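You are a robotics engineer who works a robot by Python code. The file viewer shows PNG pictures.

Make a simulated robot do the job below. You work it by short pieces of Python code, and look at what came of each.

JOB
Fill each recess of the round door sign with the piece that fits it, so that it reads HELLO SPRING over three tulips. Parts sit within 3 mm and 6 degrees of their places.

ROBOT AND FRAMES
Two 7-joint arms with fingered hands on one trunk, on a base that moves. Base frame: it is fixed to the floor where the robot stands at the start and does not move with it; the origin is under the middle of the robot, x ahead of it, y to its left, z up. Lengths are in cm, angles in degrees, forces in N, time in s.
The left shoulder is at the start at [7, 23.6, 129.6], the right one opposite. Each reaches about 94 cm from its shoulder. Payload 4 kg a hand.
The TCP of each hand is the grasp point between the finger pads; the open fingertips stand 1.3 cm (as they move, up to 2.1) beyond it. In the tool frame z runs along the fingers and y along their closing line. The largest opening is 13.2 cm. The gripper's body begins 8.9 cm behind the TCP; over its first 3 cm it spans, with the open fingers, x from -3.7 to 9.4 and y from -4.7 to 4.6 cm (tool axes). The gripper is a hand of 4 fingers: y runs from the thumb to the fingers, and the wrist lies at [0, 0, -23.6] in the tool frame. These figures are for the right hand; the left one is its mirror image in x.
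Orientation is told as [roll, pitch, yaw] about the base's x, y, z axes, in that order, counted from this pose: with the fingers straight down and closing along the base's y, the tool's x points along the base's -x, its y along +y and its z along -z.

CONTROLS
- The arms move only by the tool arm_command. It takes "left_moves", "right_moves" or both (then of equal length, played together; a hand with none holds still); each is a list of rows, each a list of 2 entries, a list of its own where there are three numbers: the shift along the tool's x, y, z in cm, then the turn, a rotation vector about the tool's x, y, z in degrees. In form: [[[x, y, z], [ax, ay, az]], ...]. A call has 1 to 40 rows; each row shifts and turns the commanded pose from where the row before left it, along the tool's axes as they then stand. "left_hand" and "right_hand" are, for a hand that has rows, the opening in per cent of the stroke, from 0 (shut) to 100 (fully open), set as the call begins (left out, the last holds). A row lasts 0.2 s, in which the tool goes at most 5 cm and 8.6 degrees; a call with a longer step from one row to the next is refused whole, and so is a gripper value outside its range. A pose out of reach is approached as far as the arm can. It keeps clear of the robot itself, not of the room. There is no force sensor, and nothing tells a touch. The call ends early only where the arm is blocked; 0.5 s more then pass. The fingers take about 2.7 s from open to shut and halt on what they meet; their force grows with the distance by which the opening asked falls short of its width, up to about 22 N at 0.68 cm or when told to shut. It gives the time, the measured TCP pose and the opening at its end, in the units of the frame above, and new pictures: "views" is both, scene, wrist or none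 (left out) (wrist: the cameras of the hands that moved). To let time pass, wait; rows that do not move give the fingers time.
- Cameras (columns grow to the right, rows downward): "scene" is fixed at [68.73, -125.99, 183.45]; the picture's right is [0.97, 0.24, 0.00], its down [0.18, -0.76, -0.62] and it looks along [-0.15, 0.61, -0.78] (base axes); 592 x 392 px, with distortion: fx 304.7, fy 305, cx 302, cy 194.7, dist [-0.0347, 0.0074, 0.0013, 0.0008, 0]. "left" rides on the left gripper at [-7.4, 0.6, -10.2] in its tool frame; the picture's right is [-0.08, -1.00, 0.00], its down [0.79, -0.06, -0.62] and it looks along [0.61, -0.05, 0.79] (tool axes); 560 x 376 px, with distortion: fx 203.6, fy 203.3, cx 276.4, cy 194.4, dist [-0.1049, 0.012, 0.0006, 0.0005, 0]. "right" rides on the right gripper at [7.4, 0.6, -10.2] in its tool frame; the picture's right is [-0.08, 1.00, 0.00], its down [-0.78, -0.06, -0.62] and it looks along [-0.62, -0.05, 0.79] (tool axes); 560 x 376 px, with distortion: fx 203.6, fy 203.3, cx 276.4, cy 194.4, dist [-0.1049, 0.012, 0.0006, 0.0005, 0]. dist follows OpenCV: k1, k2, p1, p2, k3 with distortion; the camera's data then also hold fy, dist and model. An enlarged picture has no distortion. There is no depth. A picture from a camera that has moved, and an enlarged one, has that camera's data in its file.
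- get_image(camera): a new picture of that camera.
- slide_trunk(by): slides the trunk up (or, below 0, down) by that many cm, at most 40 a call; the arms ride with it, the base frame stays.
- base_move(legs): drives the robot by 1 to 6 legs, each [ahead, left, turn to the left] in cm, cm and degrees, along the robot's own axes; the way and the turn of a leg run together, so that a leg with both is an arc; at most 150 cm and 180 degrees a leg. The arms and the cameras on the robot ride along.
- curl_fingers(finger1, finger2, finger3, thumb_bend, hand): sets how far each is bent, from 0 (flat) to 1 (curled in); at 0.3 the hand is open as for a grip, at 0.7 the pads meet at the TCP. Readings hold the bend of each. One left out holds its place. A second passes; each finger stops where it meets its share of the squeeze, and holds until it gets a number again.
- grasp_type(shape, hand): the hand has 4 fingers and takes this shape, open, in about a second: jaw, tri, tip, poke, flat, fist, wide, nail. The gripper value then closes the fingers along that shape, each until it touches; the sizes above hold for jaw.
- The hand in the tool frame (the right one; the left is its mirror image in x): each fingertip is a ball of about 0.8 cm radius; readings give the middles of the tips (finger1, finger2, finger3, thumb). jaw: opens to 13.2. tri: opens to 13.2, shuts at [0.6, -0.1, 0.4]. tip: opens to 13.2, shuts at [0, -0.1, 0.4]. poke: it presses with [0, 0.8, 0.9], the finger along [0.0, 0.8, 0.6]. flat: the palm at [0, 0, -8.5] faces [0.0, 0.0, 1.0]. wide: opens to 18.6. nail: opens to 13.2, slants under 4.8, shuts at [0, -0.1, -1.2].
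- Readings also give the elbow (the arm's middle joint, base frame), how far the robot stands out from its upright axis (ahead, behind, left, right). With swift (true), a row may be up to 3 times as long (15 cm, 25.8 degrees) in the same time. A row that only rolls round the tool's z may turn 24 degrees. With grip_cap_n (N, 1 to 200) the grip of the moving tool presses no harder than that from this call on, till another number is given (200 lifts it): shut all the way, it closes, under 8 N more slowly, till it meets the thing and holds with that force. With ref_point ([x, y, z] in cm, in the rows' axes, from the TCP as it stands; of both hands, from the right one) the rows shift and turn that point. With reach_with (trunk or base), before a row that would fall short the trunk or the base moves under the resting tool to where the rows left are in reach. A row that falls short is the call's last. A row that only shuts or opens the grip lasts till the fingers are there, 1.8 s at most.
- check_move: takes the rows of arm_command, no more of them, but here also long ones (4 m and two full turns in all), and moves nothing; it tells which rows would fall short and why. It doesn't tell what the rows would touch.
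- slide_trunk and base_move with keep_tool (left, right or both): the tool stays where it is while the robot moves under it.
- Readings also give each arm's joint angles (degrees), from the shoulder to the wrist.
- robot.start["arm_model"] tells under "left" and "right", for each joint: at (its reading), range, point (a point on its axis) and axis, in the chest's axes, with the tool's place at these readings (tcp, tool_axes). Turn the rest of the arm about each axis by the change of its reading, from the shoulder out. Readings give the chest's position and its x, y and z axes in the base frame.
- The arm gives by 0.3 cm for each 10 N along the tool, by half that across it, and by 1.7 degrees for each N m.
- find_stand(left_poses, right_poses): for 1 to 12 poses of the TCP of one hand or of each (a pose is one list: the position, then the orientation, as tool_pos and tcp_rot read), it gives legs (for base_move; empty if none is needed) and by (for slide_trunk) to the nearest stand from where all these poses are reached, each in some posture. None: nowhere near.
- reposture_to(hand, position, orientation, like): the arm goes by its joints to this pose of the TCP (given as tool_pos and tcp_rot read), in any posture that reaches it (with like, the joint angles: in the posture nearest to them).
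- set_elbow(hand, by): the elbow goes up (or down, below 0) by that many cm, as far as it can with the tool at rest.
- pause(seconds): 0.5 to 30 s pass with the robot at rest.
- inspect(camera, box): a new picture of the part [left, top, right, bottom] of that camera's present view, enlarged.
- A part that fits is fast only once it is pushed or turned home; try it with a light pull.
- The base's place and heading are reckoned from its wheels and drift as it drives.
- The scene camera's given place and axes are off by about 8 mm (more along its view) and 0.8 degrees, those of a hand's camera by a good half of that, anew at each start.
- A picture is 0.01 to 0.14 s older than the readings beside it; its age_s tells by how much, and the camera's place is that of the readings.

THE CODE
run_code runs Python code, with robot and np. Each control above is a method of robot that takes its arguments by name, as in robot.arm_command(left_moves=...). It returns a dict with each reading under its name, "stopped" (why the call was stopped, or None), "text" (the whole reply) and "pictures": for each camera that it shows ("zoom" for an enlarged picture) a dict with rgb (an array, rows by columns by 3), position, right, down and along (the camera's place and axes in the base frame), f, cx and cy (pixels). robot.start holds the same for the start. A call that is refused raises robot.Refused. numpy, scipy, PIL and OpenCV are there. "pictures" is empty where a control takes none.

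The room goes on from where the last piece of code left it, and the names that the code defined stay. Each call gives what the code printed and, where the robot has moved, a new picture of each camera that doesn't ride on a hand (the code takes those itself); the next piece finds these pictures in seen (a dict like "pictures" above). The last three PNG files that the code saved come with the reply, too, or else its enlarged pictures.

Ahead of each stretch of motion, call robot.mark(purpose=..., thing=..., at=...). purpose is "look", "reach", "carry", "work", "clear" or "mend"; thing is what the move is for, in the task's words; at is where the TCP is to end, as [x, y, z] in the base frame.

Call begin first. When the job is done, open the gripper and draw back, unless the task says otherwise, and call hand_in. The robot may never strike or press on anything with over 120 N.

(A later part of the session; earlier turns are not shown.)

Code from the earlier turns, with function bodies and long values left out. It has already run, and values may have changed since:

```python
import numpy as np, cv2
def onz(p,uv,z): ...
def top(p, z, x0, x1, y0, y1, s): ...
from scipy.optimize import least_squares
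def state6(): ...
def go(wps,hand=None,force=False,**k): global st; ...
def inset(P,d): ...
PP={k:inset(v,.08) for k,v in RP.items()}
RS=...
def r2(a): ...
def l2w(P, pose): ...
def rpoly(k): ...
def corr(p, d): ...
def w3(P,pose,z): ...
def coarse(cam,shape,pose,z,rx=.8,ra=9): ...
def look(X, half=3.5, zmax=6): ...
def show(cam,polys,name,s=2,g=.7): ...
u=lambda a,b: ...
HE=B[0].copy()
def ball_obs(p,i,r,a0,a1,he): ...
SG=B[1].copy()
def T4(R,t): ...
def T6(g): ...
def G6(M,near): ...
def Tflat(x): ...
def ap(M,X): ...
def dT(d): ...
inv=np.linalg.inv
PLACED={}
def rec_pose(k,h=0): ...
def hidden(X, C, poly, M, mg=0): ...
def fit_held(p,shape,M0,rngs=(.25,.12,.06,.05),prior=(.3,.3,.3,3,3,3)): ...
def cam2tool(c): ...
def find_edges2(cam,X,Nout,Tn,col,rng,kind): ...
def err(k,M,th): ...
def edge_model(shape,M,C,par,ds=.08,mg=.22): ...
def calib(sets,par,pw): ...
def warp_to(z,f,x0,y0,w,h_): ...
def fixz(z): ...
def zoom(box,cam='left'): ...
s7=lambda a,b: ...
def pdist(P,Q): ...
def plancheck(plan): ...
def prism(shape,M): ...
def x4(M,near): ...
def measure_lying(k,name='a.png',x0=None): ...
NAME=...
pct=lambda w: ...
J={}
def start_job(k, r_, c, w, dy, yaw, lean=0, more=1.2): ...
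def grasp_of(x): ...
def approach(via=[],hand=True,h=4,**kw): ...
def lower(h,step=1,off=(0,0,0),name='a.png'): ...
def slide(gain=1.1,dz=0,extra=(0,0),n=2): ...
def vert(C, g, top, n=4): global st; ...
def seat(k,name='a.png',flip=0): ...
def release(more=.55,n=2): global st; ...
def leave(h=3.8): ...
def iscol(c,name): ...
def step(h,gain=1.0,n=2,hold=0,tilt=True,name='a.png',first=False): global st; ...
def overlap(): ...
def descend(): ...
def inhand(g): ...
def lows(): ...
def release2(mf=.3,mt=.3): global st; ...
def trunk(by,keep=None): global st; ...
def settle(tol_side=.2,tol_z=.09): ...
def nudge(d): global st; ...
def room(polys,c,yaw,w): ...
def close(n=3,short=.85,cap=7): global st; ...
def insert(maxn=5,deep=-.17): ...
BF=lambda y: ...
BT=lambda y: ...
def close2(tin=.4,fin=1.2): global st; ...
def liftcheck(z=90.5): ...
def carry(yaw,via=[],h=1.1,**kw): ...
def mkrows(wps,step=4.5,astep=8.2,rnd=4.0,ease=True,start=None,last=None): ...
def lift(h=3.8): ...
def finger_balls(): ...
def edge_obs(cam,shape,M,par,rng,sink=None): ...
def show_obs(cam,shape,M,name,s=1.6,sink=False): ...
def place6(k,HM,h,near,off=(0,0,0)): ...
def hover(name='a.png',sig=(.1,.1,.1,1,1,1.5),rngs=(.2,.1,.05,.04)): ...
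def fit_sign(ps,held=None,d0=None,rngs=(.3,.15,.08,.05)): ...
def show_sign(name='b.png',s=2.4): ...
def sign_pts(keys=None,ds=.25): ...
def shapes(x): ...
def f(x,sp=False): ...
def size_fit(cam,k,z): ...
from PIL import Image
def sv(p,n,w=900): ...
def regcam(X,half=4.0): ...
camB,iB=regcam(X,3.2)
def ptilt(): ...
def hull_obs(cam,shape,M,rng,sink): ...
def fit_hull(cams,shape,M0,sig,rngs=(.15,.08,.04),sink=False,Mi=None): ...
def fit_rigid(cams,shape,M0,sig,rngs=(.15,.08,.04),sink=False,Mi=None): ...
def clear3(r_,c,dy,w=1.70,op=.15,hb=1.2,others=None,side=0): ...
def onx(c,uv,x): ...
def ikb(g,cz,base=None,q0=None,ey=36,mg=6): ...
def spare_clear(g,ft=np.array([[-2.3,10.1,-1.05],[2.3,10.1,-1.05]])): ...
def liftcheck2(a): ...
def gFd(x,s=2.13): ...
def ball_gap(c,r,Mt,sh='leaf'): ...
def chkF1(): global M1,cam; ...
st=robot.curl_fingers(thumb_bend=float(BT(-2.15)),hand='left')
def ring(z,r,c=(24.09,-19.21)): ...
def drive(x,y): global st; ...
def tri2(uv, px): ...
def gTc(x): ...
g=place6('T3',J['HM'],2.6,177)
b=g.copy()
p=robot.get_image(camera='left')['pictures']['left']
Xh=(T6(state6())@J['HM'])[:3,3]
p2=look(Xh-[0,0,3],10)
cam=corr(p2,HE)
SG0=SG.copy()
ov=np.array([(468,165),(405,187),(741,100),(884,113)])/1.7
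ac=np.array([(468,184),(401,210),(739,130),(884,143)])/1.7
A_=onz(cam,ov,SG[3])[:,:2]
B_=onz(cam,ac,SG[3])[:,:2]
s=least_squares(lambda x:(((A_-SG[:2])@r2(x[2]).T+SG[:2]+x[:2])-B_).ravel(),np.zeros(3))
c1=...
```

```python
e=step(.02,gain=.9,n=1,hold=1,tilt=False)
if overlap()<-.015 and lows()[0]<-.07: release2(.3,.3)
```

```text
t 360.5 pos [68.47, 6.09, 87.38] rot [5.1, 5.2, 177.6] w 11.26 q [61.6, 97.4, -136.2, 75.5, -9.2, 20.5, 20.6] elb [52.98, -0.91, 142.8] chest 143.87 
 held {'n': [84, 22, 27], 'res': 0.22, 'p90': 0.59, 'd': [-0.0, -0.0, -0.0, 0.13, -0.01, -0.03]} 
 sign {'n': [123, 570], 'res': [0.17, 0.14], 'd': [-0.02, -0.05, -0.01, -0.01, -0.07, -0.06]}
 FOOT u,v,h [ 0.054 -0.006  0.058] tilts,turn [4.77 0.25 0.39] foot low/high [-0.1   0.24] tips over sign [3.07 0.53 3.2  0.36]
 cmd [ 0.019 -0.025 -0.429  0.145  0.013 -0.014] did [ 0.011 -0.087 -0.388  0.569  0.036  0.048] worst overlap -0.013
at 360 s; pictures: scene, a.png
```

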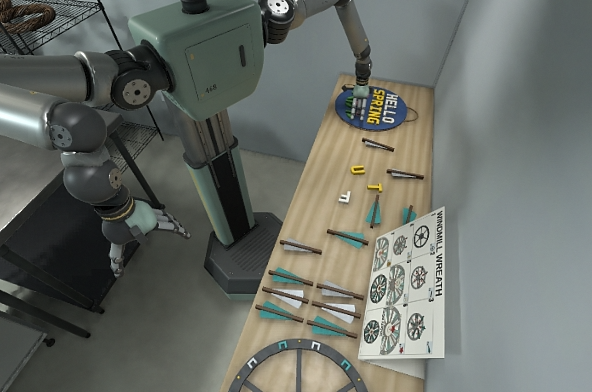

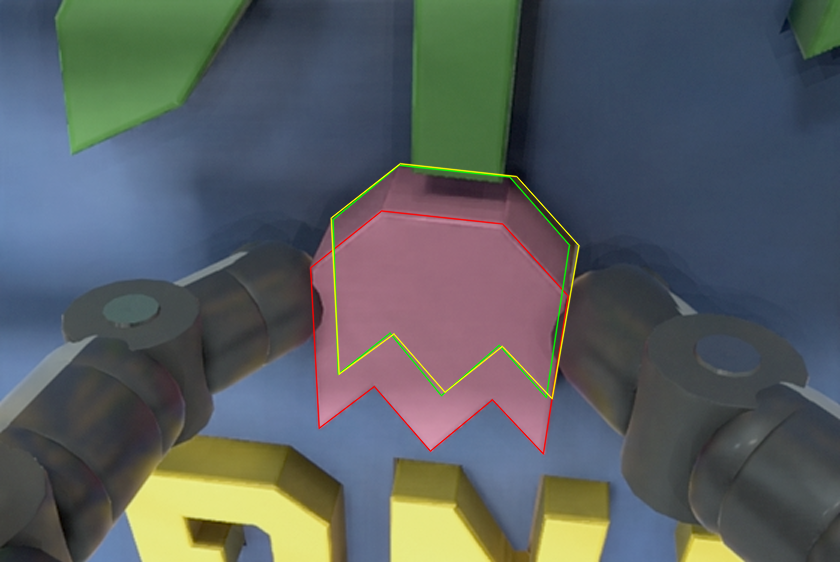

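```python
release2(.3,.3)
```

```text
tips [[0.03, 3.01, 0.75], [-0.03, -1.87, 0.31]] -> 3.54 -2.41
t 361.5 pos [68.47, 6.08, 87.36] rot [5.1, 5.2, 177.5] w 11.69 q [61.5, 97.3, -136.3, 75.4, -9.0, 20.5, 20.7] elb [53.04, -1.13, 142.83] chest 143.87 
[[-0.07, 3.66, 0.6], [0.0, -2.41, 0.42]]
 seat T3 [ 0.059  0.004 -0.446] [-0.03 -0.18  0.21] foot heights -0.45 -0.44 {'n': [112, 0, 39], 'res': 0.24, 'p90': 0.86, 'd': [0.05, 0.0, -0.01, -0.03, -0.18, 0.21]} {'n': [115, 645], 'res': [0.17, 0.12], 'd': [-0.03, -0.05, 0.0, -0.01, -0.05, -0.05]}
SEATED
at 362 s; pictures: scene, a.png
```

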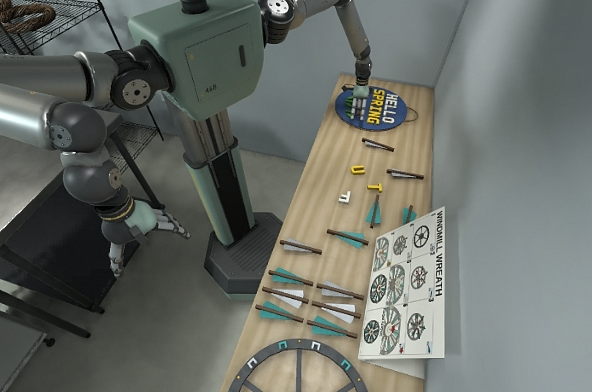

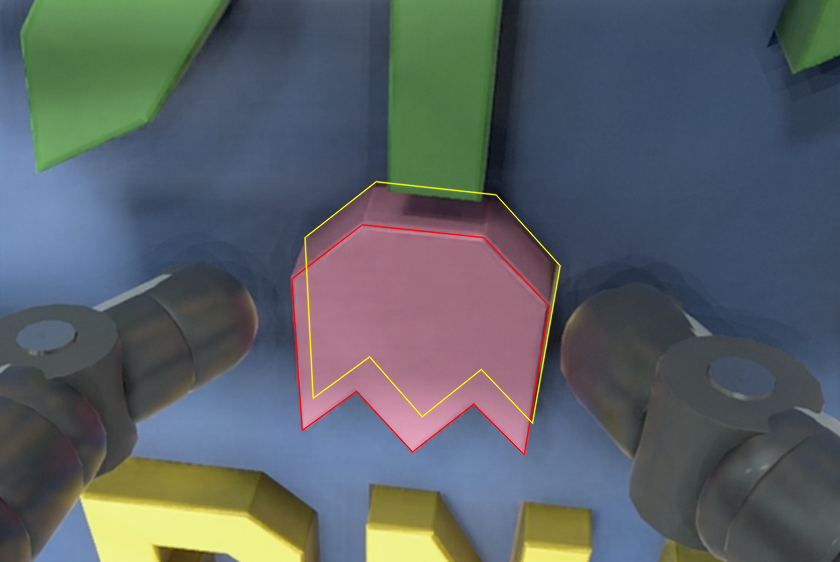

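```python
b=np.array([63,8,104,177.5,0,0.]); robot.mark(purpose='clear',thing=NAME['Tc'],at=b[:3].tolist())
go([leave(5),b],hand=100,rnd=3)
p=robot.get_image(camera='left')['pictures']['left']; Image.fromarray(p['rgb']).resize((1120,752),Image.LANCZOS).save('b.png'); pL=p
p2=look(np.r_[SG[0]-1,SG[1],SG[3]],16); p1=look(np.r_[SG[0]-6,SG[1],SG[3]],8)
d,i2=fit_sign([p1,p2]); print(i2); cam=corr(corr(p2,HE),d)
Image.fromarray((255*(top(cam,86.41,54,93,-5,34,24)/255.)**.8).astype(np.uint8)).save('a.png'); print(st['left_width'],st['left_shape'])
```

```text
t 363.8 pos [62.73, 7.91, 103.87] rot [-0.3, 0.0, 177.5] w 13.09 q [43.8, 123.9, -99.5, 98.9, -37.5, 16.5, 9.8] elb [43.35, 0.17, 155.39] chest 143.68 
{'n': [636, 1346], 'res': [0.13, 0.12], 'd': [-0.07, -0.06, -0.09, 0.01, 0.05, 0.03]}
13.09 tip
at 364 s; pictures: scene, b.png, a.png
```

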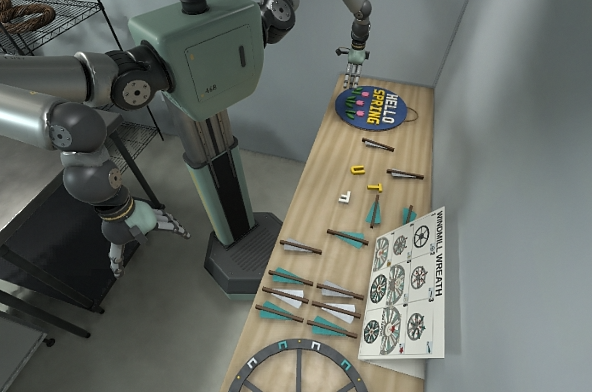

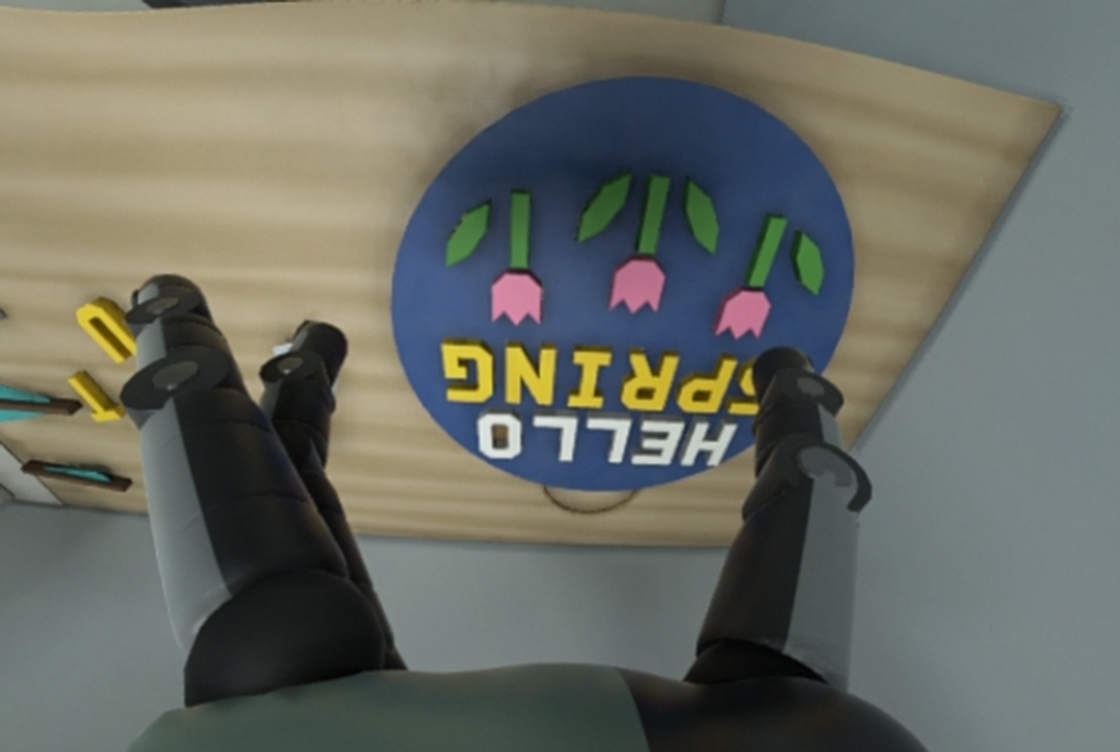

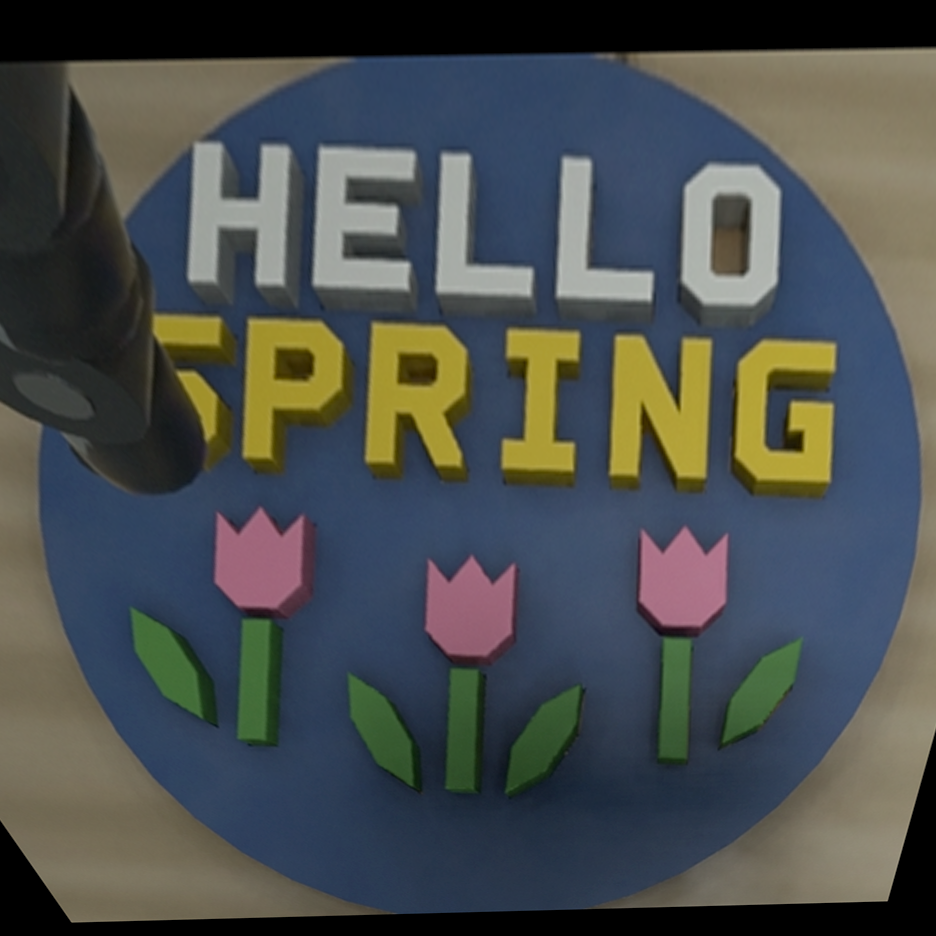

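```python
zs=zoom([330,78,418,138],'scene')
# each piece's top outline against the nominal seated one, after one common shift of the scene camera
def top_off(cam_,k,z=86.41,rx=.9):
    x,sc=coarse(cam_,RS[k][0],rec_pose(k)[:3],z,rx=rx,ra=0); return x[:2]-rec_pose(k)[:2],sc
s_=24; im=(255*(top(zs,86.41,54,93,-5,34,s_)/255.)**.8).astype(np.uint8).copy()
o=np.array([top_off(zs,k,rx=2.0)[0] for k in('T1','T2','T3','S','P','R','N','G')]); print(o.round(2)); sh_=np.median(o,0)
imh=(255*(top(cam,86.41,54,93,-5,34,s_)/255.)**.8).astype(np.uint8).copy()
for k in RS:
    Q=l2w(inset(PP[RS[k][0]],-.023),rec_pose(k))
    for I,dd in((im,sh_),(imh,0)):
        q=Q+dd; cv2.polylines(I,[(np.c_[(34-q[:,1])*s_-.5,(93-q[:,0])*s_-.5]*16).astype(np.int32)],True,(255,0,0),1,cv2.LINE_AA,4)
Image.fromarray(im).save('a.png'); Image.fromarray(imh).save('b.png')
Image.fromarray(seen['scene']['rgb']).resize((1184,784),Image.LANCZOS).save('c.png'); print(len(PLACED),len(RS))
```

```text
[[-1.86  2.09]
 [-1.86  2.09]
 [-1.76  2.08]
 [-1.96 -0.21]
 [-1.83 -0.72]
 [-1.87  0.64]
 [-1.65  1.23]
 [-1.66  2.03]]
21 21
at 364 s; pictures: a.png, b.png, c.png
```

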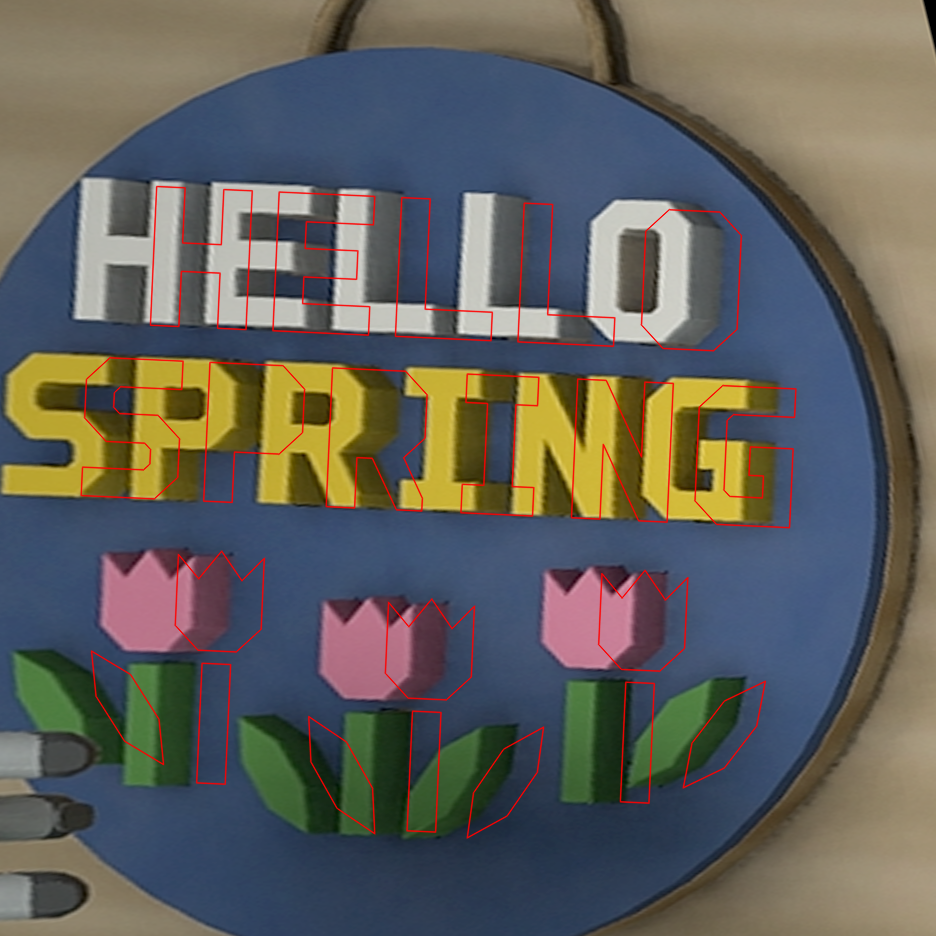

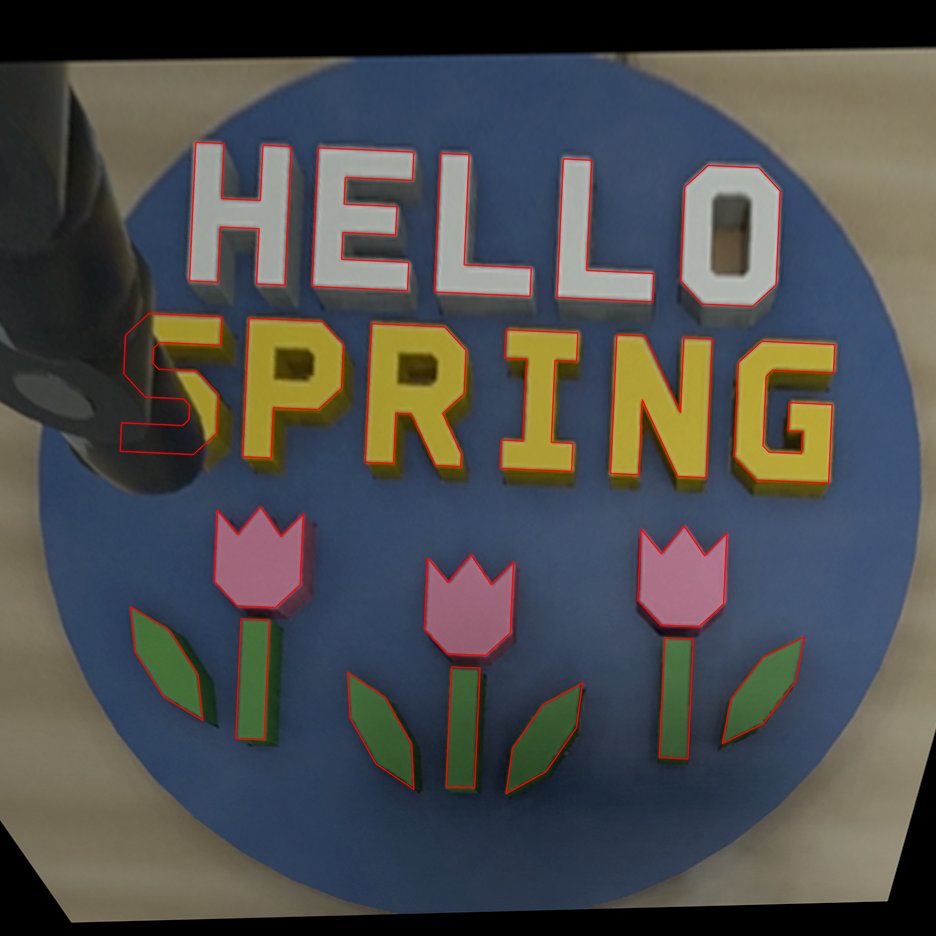

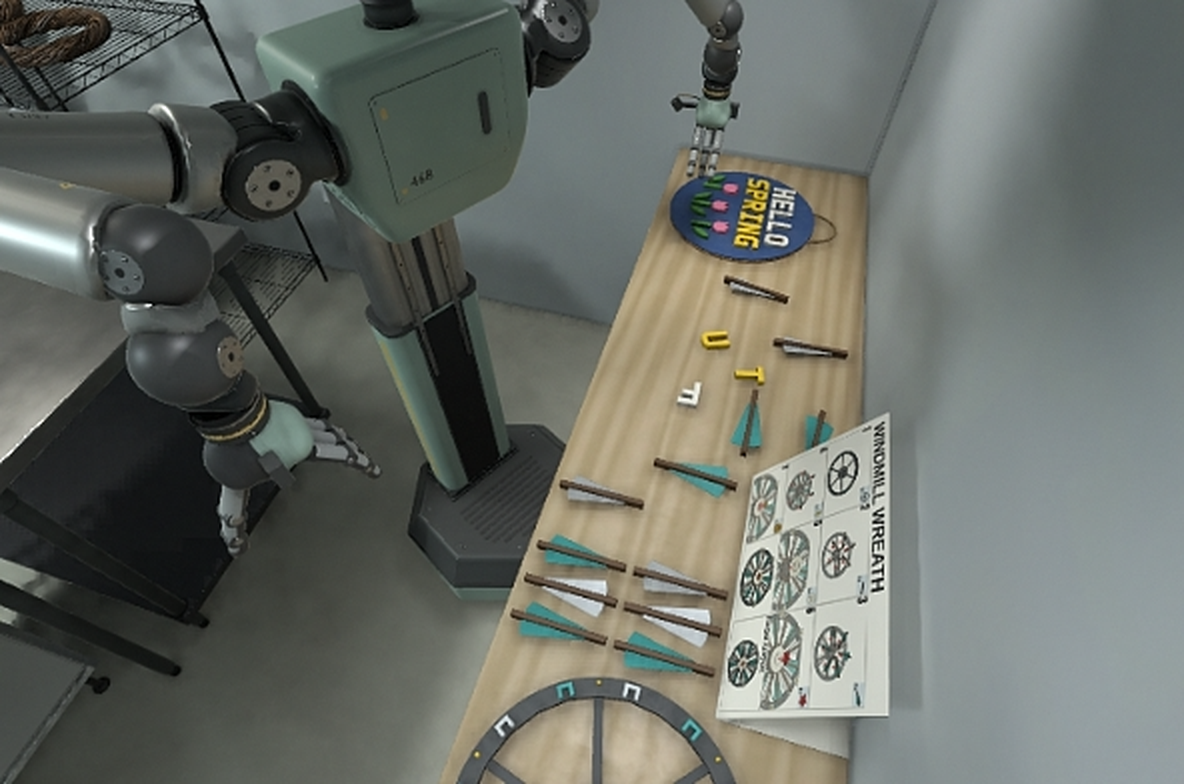

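```python
ks=list(RS); Pn=np.array([rec_pose(k)[:2] for k in ks]); O=[]
for k,pn in zip(ks,Pn):
    g0=np.array([-1.83+.012*(pn[0]-73)-.008*(pn[1]-14),4.35+.04*(pn[1]-14)])
    x,sc=coarse(zs,RS[k][0],np.r_[pn+g0,rec_pose(k)[2]],86.41,rx=.55,ra=0); O.append(x[:2]-pn)
O=np.array(O); A=np.c_[np.ones(len(ks)),Pn-SG[:2]]
co=np.c_[[least_squares(lambda c:A@c-O[:,j],np.linalg.lstsq(A,O[:,j],rcond=None)[0],loss='soft_l1',f_scale=.05).x for j in(0,1)]].T
print({k:r.round(2).tolist() for k,r in zip(ks,O-A@co)})
im=(255*(top(zs,86.41,54,89,0,36,26)/255.)**.8).astype(np.uint8).copy()
for k in RS:
    Q=l2w(inset(PP[RS[k][0]],-.023),rec_pose(k)); q=Q+np.c_[np.ones(len(Q)),Q-SG[:2]]@co
    cv2.polylines(im,[(np.c_[(36-q[:,1])*26-.5,(89-q[:,0])*26-.5]*16).astype(np.int32)],True,(255,0,0),1,cv2.LINE_AA,4)
Image.fromarray(im).save('a.png')
```

```text
{'H': [-0.06, 0.05], 'E': [0.02, -0.01], 'L1': [-0.05, -0.01], 'L2': [0.03, 0.08], 'O': [-0.0, -0.02], 'S': [-0.01, 0.03], 'P': [0.02, 0.02], 'R': [0.04, 0.01], 'I': [0.06, -0.19], 'N': [-0.11, -0.09], 'G': [0.07, -0.0], 'T1': [-0.08, -0.05], 'T2': [-0.03, -0.06], 'T3': [0.01, -0.02], 'S1': [0.01, -0.02], 'S2': [-0.08, -0.03], 'S3': [0.06, 0.11], 'F1': [0.09, 0.03], 'F2': [0.11, -0.03], 'F3': [-0.03, 0.06], 'F4': [-0.08, 0.12]}
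at 364 s; pictures: a.png
```

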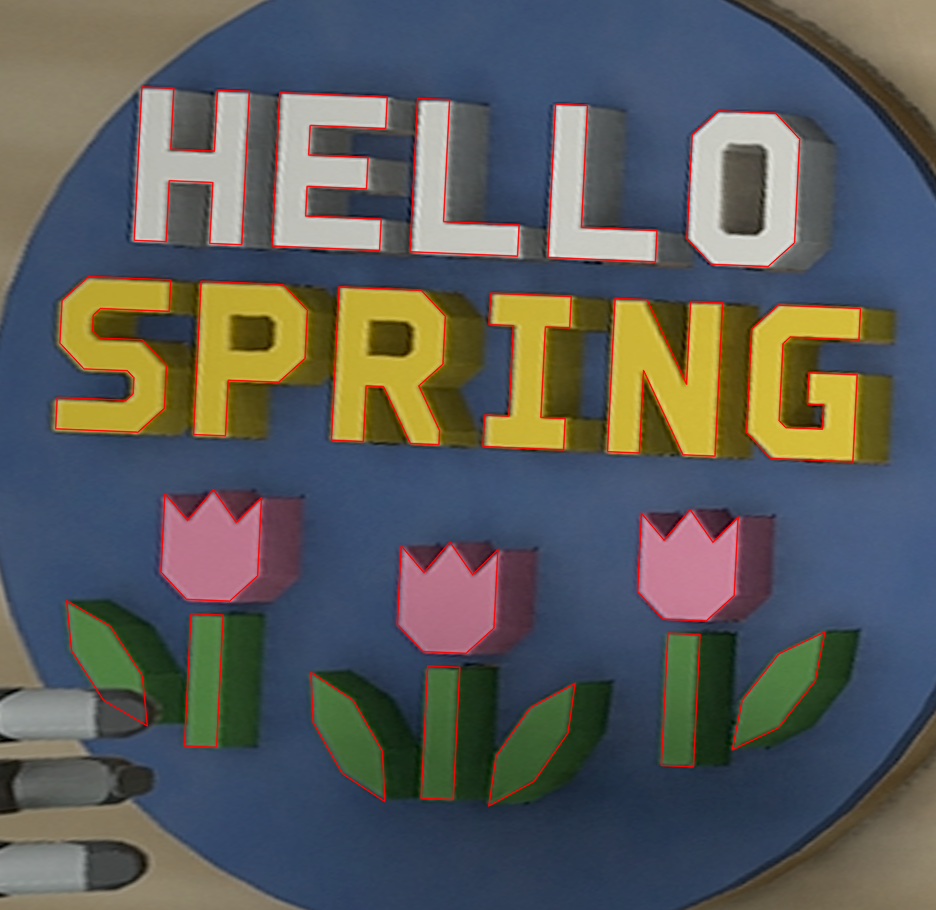

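```python
Sn=SG.copy(); SG[:]=SG0
show(camB,[(w3(rpoly(k),SG,SG[3]-.44),(255,0,0)) for k in('F2','F3')]+[(w3(rpoly(k),SG,SG[3]),(255,255,0)) for k in('F2','F3')],'a.png',2)
SG[:]=Sn
```

```text
at 364 s; pictures: a.png
```

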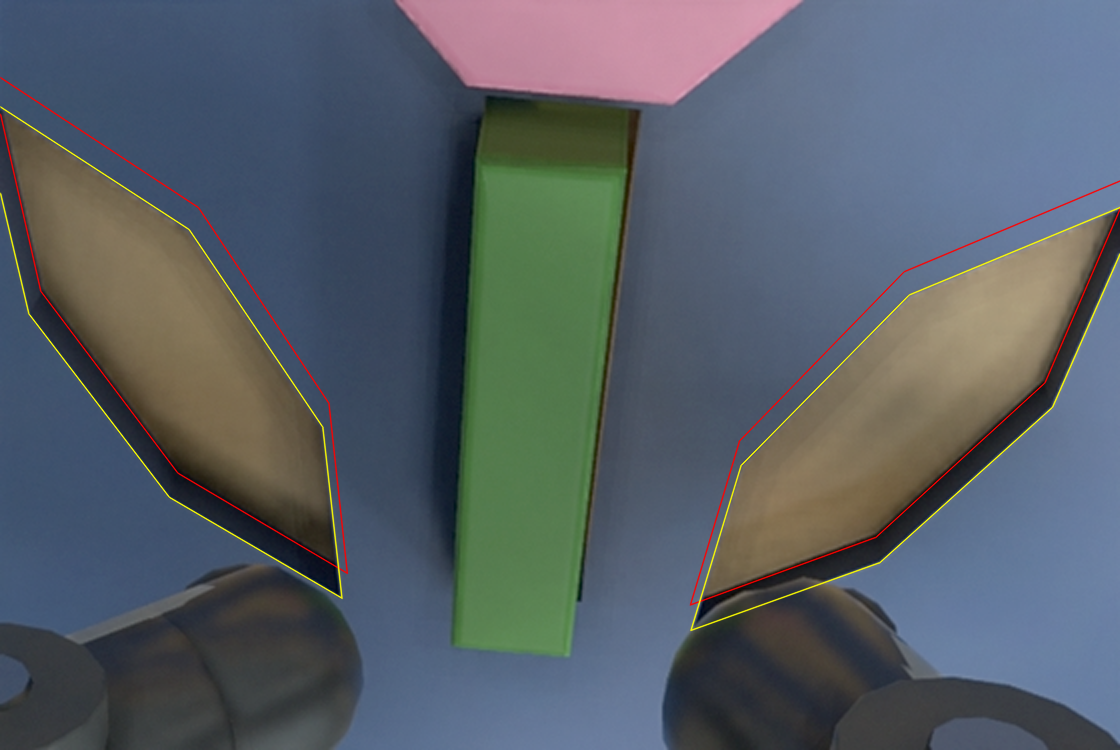

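Request:
hand_in()

```text
Handed in.
```

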